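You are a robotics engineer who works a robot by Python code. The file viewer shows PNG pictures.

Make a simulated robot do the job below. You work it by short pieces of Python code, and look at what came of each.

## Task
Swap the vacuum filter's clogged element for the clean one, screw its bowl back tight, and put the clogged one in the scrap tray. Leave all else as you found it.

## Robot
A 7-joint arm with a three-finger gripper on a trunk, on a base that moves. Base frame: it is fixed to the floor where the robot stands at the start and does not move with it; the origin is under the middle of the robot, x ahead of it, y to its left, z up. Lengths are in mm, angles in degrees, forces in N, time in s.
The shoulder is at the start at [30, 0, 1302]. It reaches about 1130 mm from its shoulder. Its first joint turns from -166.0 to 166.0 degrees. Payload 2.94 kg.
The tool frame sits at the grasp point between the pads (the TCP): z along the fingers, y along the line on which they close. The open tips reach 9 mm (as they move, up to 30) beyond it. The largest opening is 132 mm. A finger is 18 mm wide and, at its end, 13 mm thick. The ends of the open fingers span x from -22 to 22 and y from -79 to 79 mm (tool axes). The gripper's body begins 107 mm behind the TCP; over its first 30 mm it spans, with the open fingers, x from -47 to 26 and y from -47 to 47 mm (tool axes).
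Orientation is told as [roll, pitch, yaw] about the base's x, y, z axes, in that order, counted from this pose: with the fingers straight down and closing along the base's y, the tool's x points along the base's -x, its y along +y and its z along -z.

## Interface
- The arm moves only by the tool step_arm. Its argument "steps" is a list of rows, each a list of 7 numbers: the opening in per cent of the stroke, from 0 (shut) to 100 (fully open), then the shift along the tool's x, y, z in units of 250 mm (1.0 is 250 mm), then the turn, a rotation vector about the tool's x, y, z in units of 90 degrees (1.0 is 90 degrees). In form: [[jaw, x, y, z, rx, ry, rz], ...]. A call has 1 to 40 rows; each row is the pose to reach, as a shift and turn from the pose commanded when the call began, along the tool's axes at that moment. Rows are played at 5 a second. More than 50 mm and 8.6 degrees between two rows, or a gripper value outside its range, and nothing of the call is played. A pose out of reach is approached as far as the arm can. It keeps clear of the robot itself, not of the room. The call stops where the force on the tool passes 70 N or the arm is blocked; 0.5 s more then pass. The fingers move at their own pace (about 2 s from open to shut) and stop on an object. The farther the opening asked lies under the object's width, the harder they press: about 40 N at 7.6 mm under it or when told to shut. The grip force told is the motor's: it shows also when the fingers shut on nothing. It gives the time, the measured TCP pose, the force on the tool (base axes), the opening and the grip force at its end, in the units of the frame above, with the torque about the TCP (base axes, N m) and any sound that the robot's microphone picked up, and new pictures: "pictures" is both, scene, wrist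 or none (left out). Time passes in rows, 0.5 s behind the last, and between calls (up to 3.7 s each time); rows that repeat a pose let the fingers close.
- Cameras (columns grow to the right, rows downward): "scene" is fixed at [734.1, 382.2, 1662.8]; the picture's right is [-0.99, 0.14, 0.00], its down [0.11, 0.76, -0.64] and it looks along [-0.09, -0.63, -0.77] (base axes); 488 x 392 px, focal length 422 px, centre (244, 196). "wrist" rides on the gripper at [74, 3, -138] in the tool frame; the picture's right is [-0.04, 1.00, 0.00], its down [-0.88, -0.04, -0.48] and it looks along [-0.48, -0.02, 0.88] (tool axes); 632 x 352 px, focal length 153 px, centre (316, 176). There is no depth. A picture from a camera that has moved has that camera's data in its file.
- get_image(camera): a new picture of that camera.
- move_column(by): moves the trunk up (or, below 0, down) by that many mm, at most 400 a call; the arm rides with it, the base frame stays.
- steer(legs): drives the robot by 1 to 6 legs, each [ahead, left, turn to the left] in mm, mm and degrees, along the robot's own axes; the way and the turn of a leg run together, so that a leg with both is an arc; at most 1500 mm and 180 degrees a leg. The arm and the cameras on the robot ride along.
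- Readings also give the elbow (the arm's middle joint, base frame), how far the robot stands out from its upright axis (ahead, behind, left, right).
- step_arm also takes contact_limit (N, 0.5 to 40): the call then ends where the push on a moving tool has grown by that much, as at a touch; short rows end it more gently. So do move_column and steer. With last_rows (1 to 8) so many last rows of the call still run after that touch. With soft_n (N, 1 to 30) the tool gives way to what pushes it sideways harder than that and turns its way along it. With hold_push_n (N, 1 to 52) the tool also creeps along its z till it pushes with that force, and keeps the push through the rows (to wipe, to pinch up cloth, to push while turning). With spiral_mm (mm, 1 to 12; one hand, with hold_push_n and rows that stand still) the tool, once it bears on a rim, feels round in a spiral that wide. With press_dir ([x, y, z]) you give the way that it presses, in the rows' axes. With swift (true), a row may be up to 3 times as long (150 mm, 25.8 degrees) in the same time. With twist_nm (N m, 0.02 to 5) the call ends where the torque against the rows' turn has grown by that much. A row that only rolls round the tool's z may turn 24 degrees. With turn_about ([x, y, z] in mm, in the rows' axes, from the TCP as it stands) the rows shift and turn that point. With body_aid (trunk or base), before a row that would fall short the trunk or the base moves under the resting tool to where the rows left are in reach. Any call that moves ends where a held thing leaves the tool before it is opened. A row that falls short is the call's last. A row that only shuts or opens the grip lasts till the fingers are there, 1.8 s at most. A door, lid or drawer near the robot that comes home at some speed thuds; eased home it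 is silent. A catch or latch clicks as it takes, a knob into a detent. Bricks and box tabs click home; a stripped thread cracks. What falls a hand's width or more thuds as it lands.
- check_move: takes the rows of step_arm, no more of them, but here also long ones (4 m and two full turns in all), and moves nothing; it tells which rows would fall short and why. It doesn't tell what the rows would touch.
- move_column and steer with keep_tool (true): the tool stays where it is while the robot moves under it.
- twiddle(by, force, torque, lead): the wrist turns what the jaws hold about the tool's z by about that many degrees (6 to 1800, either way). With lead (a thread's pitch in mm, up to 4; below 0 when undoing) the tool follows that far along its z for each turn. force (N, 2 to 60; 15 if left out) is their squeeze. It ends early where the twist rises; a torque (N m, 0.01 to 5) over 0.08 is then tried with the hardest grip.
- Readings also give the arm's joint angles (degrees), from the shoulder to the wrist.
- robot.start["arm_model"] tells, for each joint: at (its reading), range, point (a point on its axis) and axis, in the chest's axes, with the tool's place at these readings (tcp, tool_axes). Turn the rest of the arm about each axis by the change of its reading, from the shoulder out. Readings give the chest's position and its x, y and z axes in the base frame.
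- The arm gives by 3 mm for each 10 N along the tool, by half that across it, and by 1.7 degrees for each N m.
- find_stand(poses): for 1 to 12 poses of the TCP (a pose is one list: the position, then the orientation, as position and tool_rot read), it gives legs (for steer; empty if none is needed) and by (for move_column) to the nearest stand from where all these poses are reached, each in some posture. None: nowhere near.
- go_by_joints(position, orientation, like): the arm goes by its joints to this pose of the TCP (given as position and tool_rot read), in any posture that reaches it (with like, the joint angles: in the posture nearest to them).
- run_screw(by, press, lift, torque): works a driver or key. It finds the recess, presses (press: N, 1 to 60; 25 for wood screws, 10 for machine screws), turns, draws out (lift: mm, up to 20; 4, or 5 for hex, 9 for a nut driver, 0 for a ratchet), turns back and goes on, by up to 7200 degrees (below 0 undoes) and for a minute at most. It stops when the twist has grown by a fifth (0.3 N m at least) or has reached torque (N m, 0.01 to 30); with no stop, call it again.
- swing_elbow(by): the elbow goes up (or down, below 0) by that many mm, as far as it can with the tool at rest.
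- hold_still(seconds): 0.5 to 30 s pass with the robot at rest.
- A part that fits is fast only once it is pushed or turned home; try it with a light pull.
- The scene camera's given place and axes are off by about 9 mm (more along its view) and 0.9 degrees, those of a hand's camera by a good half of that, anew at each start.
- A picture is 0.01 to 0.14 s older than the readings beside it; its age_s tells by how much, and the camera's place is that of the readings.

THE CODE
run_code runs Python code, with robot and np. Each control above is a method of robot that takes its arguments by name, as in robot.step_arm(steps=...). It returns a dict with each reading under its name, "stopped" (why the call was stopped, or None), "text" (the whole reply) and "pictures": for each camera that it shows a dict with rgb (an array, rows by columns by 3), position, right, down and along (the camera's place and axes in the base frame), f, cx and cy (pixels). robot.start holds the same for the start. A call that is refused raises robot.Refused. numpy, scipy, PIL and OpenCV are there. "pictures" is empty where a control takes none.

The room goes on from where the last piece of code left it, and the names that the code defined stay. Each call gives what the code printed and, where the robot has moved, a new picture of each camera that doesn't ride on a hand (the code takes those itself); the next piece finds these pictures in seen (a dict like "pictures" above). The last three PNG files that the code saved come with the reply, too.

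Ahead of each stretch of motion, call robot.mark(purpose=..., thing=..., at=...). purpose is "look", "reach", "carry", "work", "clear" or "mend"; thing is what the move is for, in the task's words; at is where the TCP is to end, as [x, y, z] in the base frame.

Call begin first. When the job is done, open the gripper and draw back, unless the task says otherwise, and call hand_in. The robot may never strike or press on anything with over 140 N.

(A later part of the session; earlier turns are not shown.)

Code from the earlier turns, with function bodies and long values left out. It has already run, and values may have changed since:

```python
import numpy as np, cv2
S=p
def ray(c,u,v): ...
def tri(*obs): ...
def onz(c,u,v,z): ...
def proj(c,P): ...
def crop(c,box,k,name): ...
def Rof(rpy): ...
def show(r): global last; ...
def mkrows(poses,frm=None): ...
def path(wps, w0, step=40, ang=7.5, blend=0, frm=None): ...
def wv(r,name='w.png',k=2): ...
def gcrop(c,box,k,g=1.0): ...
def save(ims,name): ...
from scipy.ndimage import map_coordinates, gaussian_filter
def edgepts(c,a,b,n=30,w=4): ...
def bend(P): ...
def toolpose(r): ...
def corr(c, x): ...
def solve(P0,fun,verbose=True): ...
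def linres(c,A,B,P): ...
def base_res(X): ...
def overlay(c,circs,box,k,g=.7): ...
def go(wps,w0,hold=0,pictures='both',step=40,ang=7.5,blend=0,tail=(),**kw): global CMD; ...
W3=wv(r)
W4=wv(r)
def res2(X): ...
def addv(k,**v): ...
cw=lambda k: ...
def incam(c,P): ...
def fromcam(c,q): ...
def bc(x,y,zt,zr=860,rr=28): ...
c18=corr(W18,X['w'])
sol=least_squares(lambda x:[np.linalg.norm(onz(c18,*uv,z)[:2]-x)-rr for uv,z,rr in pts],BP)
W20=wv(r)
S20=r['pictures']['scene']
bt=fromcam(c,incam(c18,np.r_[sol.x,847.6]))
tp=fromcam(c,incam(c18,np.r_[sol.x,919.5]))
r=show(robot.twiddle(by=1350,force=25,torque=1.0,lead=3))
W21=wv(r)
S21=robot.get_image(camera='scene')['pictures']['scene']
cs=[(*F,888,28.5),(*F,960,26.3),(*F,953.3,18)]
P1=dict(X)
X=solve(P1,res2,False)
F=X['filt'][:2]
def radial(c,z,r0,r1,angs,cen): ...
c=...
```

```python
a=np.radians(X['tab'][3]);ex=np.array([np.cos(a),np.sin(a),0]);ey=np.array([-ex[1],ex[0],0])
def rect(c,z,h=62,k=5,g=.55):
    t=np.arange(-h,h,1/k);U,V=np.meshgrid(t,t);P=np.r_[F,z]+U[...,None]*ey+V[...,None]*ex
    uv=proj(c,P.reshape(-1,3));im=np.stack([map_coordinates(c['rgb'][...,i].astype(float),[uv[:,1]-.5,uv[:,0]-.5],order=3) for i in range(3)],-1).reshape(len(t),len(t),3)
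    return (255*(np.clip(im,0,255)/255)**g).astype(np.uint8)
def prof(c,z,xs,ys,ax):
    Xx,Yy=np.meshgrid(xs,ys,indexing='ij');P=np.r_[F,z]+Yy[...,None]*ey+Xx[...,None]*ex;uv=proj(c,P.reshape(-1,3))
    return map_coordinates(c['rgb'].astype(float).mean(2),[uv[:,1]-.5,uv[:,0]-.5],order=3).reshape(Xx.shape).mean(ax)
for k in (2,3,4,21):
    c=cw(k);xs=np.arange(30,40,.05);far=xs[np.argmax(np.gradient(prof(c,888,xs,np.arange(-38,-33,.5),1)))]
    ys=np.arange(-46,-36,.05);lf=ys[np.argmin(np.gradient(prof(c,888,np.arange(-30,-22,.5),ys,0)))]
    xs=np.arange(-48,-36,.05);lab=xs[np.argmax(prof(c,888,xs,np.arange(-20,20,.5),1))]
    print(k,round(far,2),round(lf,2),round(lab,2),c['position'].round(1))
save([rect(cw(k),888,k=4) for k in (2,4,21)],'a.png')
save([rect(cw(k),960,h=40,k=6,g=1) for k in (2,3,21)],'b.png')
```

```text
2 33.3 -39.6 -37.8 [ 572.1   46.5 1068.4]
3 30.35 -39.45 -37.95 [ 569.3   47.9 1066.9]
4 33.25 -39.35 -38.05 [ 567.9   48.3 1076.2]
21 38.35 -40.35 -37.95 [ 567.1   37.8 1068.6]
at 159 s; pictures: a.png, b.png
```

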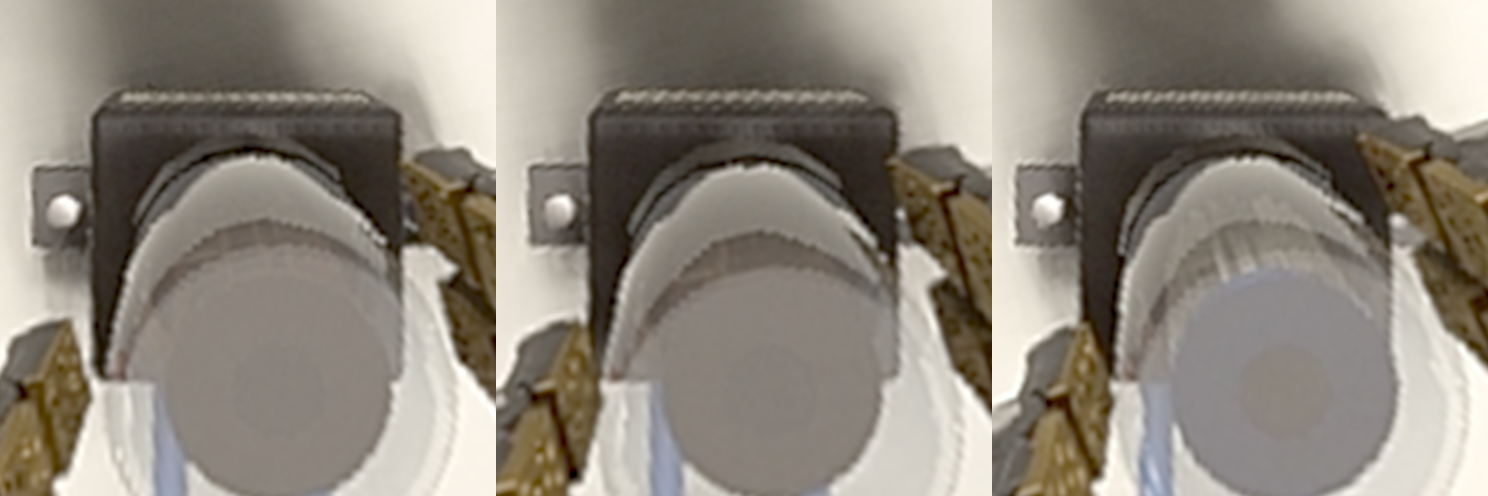

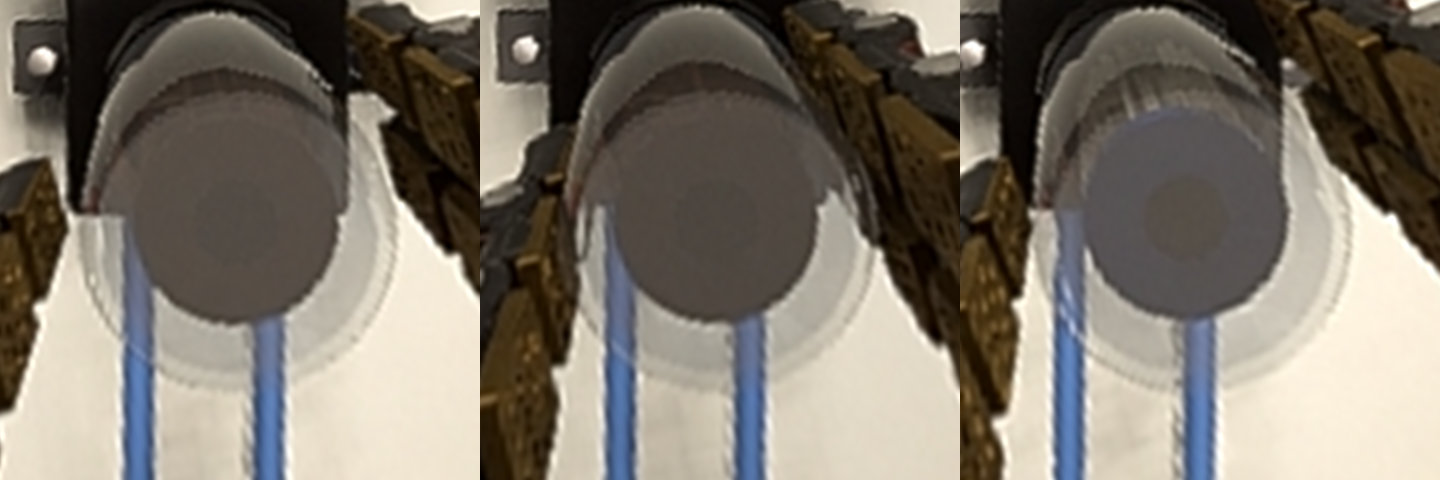

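```python
s=corr(S,X['s'])
print(onz(cw(20),381.5/2,246/2,903.5),onz(cw(21),434.5/2,387.5/2,903.5),onz(cw(19),448/2,229/2,903.5))
tc=np.mean([onz(s,135+u/8,175+v/8,892.7) for u,v in ((703,65),(1122,110),(600,483),(1065,540))],0);print(tc)
PK=np.mean([onz(cw(20),381.5/2,246/2,903.5),onz(cw(21),434.5/2,387.5/2,903.5),onz(cw(19),448/2,229/2,903.5)],0)[:2]
assert np.linalg.norm(PK-[696,-78])<4
CMD=(np.array([634.4,43.5,946.2]),Rof([-0.1,-0.1,7.7]))
robot.mark(purpose='reach',thing="clogged element",at=[*PK,895])
r=go([([634.4,43.5,1022],[0,0,7.7],67),([*PK,990],[0,0,7.7],56),([*PK,895],[0,0,7.7],56)],67,step=25,blend=.6)
W22=wv(r);S22=r['pictures']['scene']
cs=[(*F,888,28.5),(*F,960,26.3),(*F,953.3,18)]
save([gcrop(W22,(400,60,632,240),5,.7)],'a.png')
save([gcrop(cc,(245,285,305,370),10,.7) for cc in (S,S22)],'b.png')
```

```text
[696.2 -80.3 903.5] [695.1 -81.1 903.5] [695.5 -81.  903.5]
[ 654.95 -234.45  892.7 ]
{'stopped': None, 'time_s': 162.6, 'position': [693.7, -82.2, 893.3], 'tool_rot': [0.2, 0.2, 7.8], 'wrist_force': [0.3, 0.7, 0.3], 'moment': [-0.01, 0.02, -0.03], 'grip_width': 56.0, 'gripper_force': 0.0, 'joint angles': [7.1, 44.3, 32.2, 66.9, 0.1, 36.4, -15.1]}
["joints allow a turn about the tool's z of: [180.0, -150.0]"]
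at 163 s; pictures: scene, w.png, a.png, b.png
```

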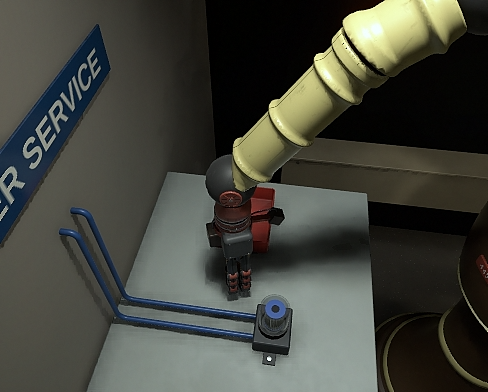

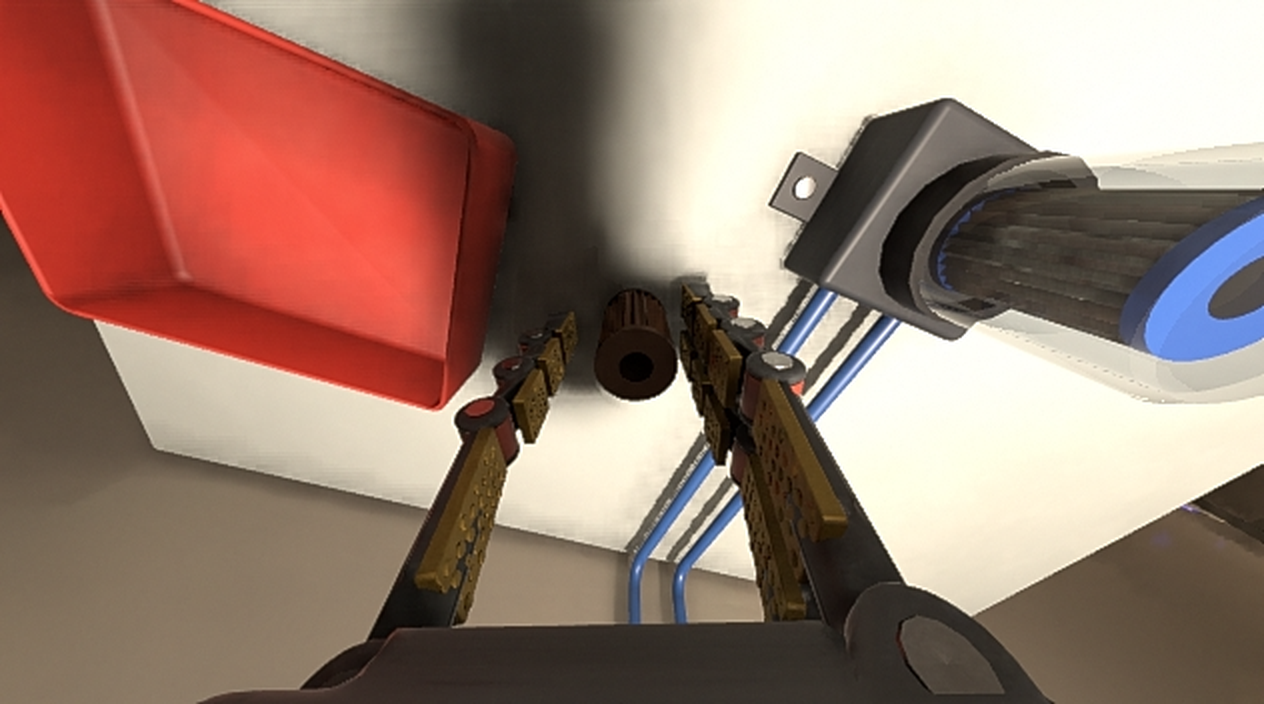

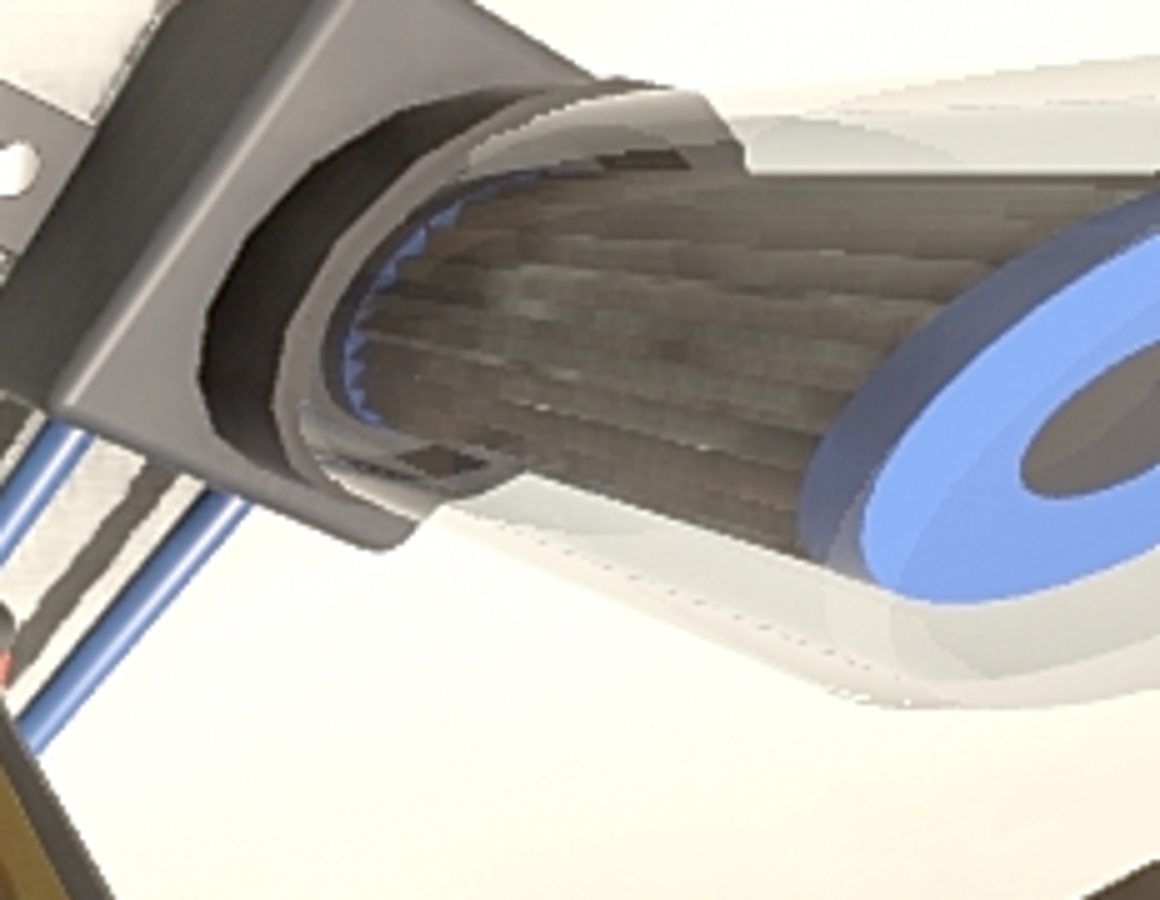

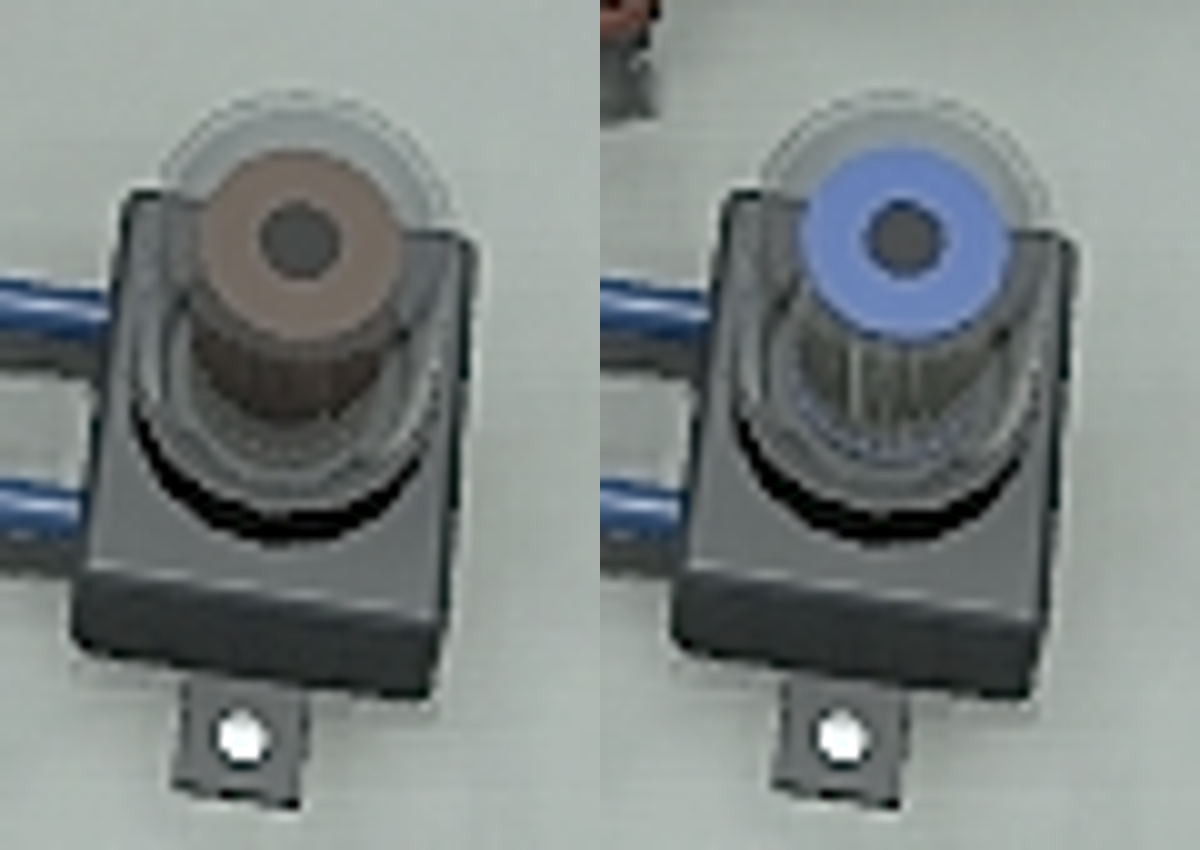

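```python
CMD=(np.array([694.4,-81.6,894.0]),Rof([0,0,7.7]))
T=(CMD[0]+CMD[1]@np.array([-1.8,2.9,0]),CMD[1])
robot.mark(purpose='reach',thing="clogged element",at=[float(v) for v in T[0]])
r=show(robot.step_arm(steps=mkrows([(*T,50),(*T,44),(*T,29)],CMD),pictures='none'));CMD=T
if 33<r['grip_width']<38:
    robot.mark(purpose='carry',thing="clogged element",at=[655,-234,897])
    r=go([([*T[0][:2],968],[0,0,5],29),([655,-234,968],[0,0,-10],29),([655,-234,909],[0,0,-12],29)],29,step=26,blend=.7,pictures='none')
    r=go([([655,-234,891],[0,0,-12],29)],29,step=2.5,contact_limit=3)
    W23=wv(r)
```

```text
{'stopped': None, 'time_s': 164.2, 'position': [696.3, -78.4, 894.4], 'tool_rot': [-0.1, -0.2, 7.9], 'wrist_force': [-0.7, 0.0, -0.3], 'moment': [-0.01, -0.02, -0.02], 'grip_width': 34.7, 'gripper_force': 22.8, 'joint angles': [6.8, 44.1, 32.2, 67.0, 0.0, 36.1, -14.6]}
['mean force: [-0.09, 0.01, -0.01]', "joints allow a turn about the tool's z of: [180.0, -150.0]"]
{'stopped': None, 'time_s': 167.9, 'position': [655.8, -232.2, 908.9], 'tool_rot': [0.1, 0.1, -11.9], 'wrist_force': [0.0, -0.2, -0.8], 'moment': [0.0, 0.0, 0.03], 'grip_width': 34.7, 'gripper_force': 23.2, 'joint angles': [20.5, 42.6, 32.1, 68.0, 0.2, 37.0, -8.7]}
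["joints allow a turn about the tool's z of: [180.0, -160.0]"]
{'stopped': "stopped in row 8: the force on the tool changed by as much as was asked; the commanded pose now lies on the row's line, as far along as the tool got", 'time_s': 170.0, 'position': [656.0, -233.1, 898.7], 'tool_rot': [0.1, 0.1, -11.9], 'wrist_force': [-0.7, -0.2, 0.4], 'moment': [-0.02, -0.01, -0.01], 'grip_width': 34.7, 'gripper_force': 21.9, 'joint angles': [20.5, 43.7, 32.2, 67.4, 0.2, 36.5, -8.8]}
["joints allow a turn about the tool's z of: [180.0, -160.0]", "stopped in row 8: the force on the tool changed by as much as was asked; the commanded pose now lies on the row's line, as far along as the tool got"]
at 170 s; pictures: scene, w.png
```

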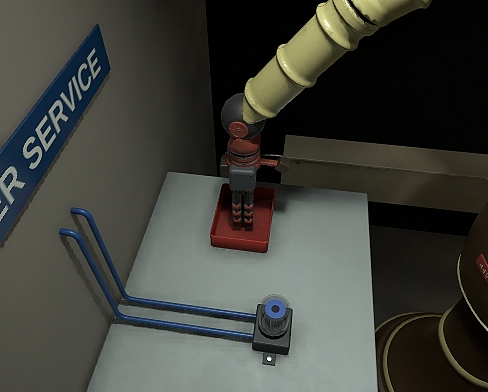

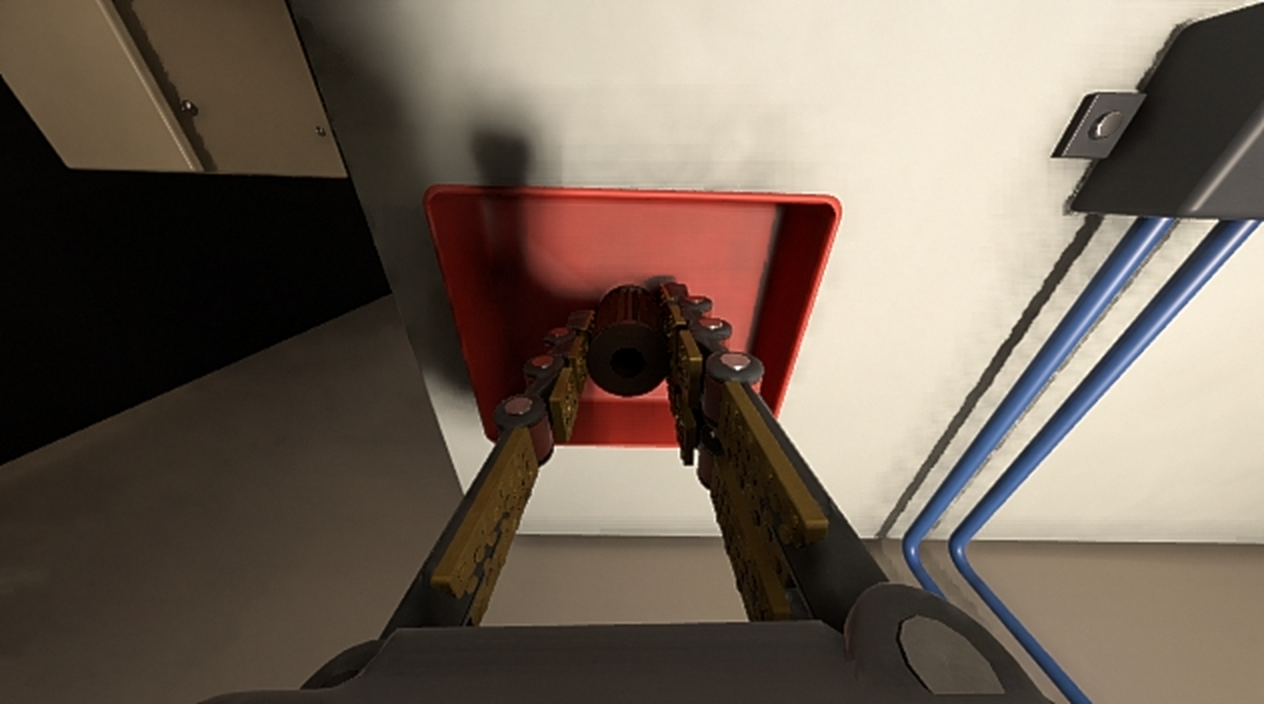

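```python
robot.mark(purpose='clear',thing="clogged element",at=[560,-250,1070])
r=show(robot.step_arm(steps=[[58/132*100,0,0,0,0,0,0]],pictures='none'))
if r['grip_width']>50:
    r=go([([*CMD[0][:2],985],[0,0,-12],62),([560,-250,1070],[0,0,-12],110)],58,step=32,blend=.7)
    W24=wv(r);S24=r['pictures']['scene']
    save([gcrop(cc,(130,165,330,385),4,.8) for cc in (S,S24)],'b.png')
```

```text
{'stopped': None, 'time_s': 170.9, 'position': [656.4, -232.9, 898.3], 'tool_rot': [0.1, 0.2, -11.9], 'wrist_force': [0.2, 0.5, 0.0], 'moment': [0.01, -0.02, 0.0], 'grip_width': 57.5, 'gripper_force': 0.0, 'joint angles': [20.6, 43.6, 32.3, 67.4, 0.3, 36.5, -8.9]}
['mean force: [0.21, -0.11, 0.2]', "joints allow a turn about the tool's z of: [180.0, -160.0]"]
{'stopped': None, 'time_s': 173.2, 'position': [558.8, -250.4, 1069.3], 'tool_rot': [0.2, -0.1, -12.2], 'wrist_force': [-0.1, 0.2, 0.1], 'moment': [-0.05, -0.04, 0.02], 'grip_width': 110.1, 'gripper_force': 0.1, 'joint angles': [25.5, 18.4, 33.1, 86.5, 0.5, 41.7, -13.6]}
["joints allow a turn about the tool's z of: [180.0, -160.0]"]
at 173 s; pictures: scene, w.png, b.png
```

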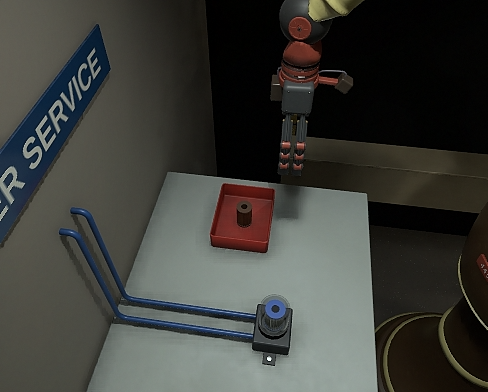

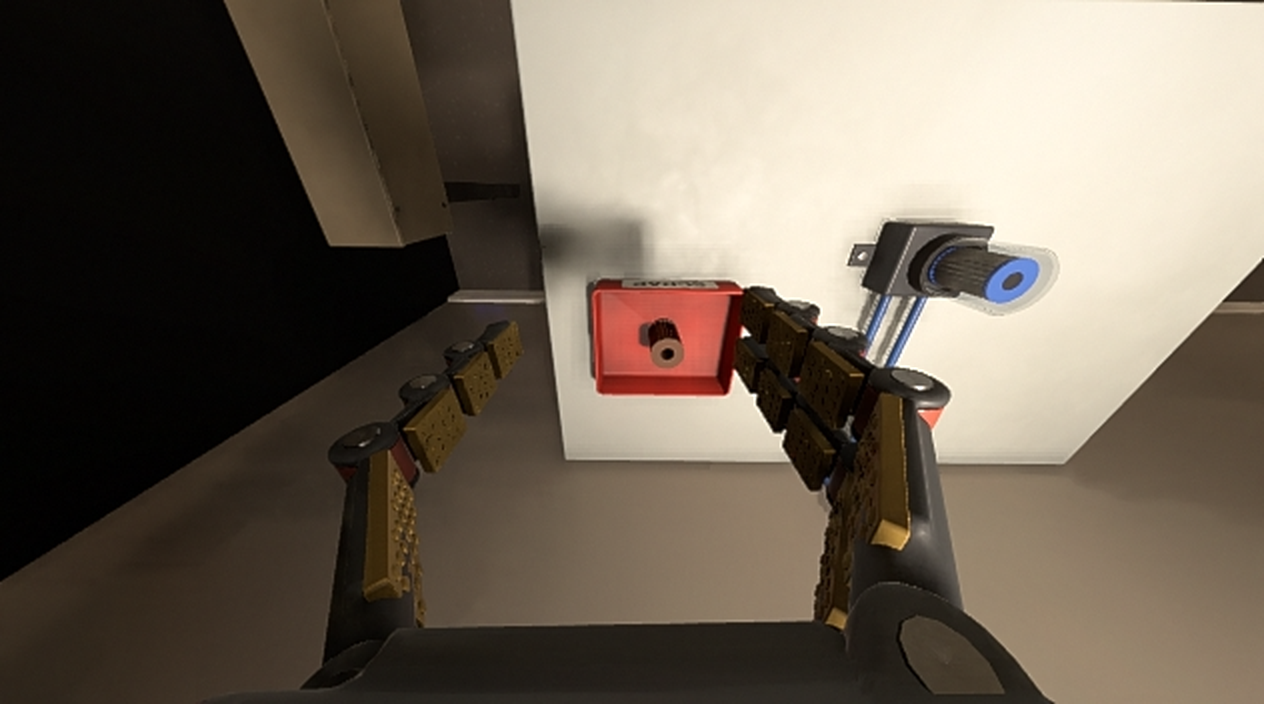

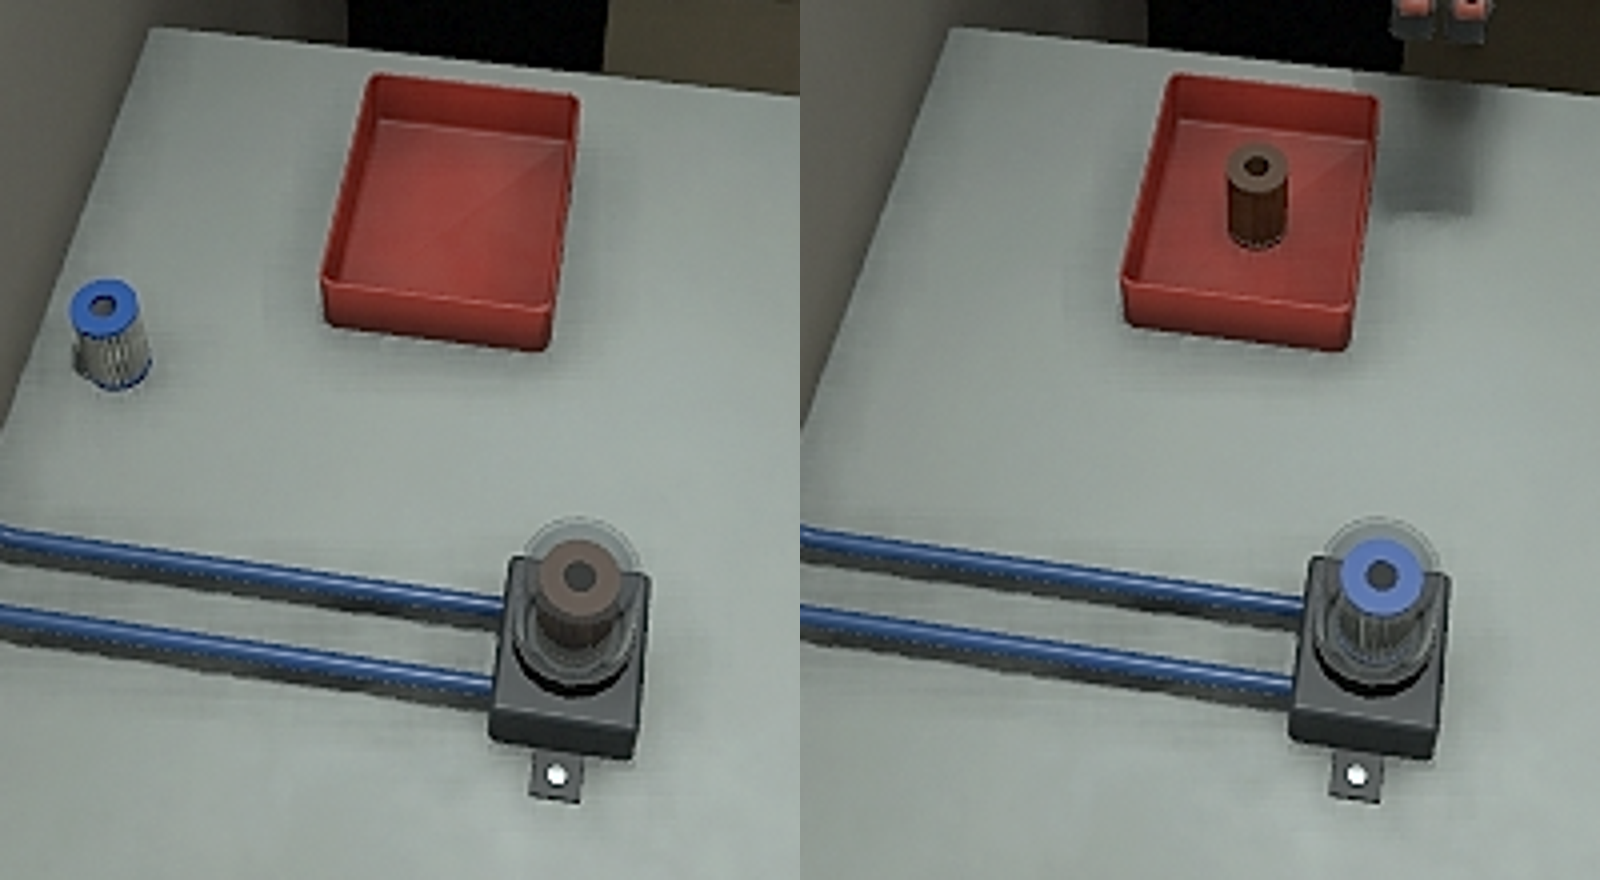

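Request:
hand_in()

```text
Handed in.
```

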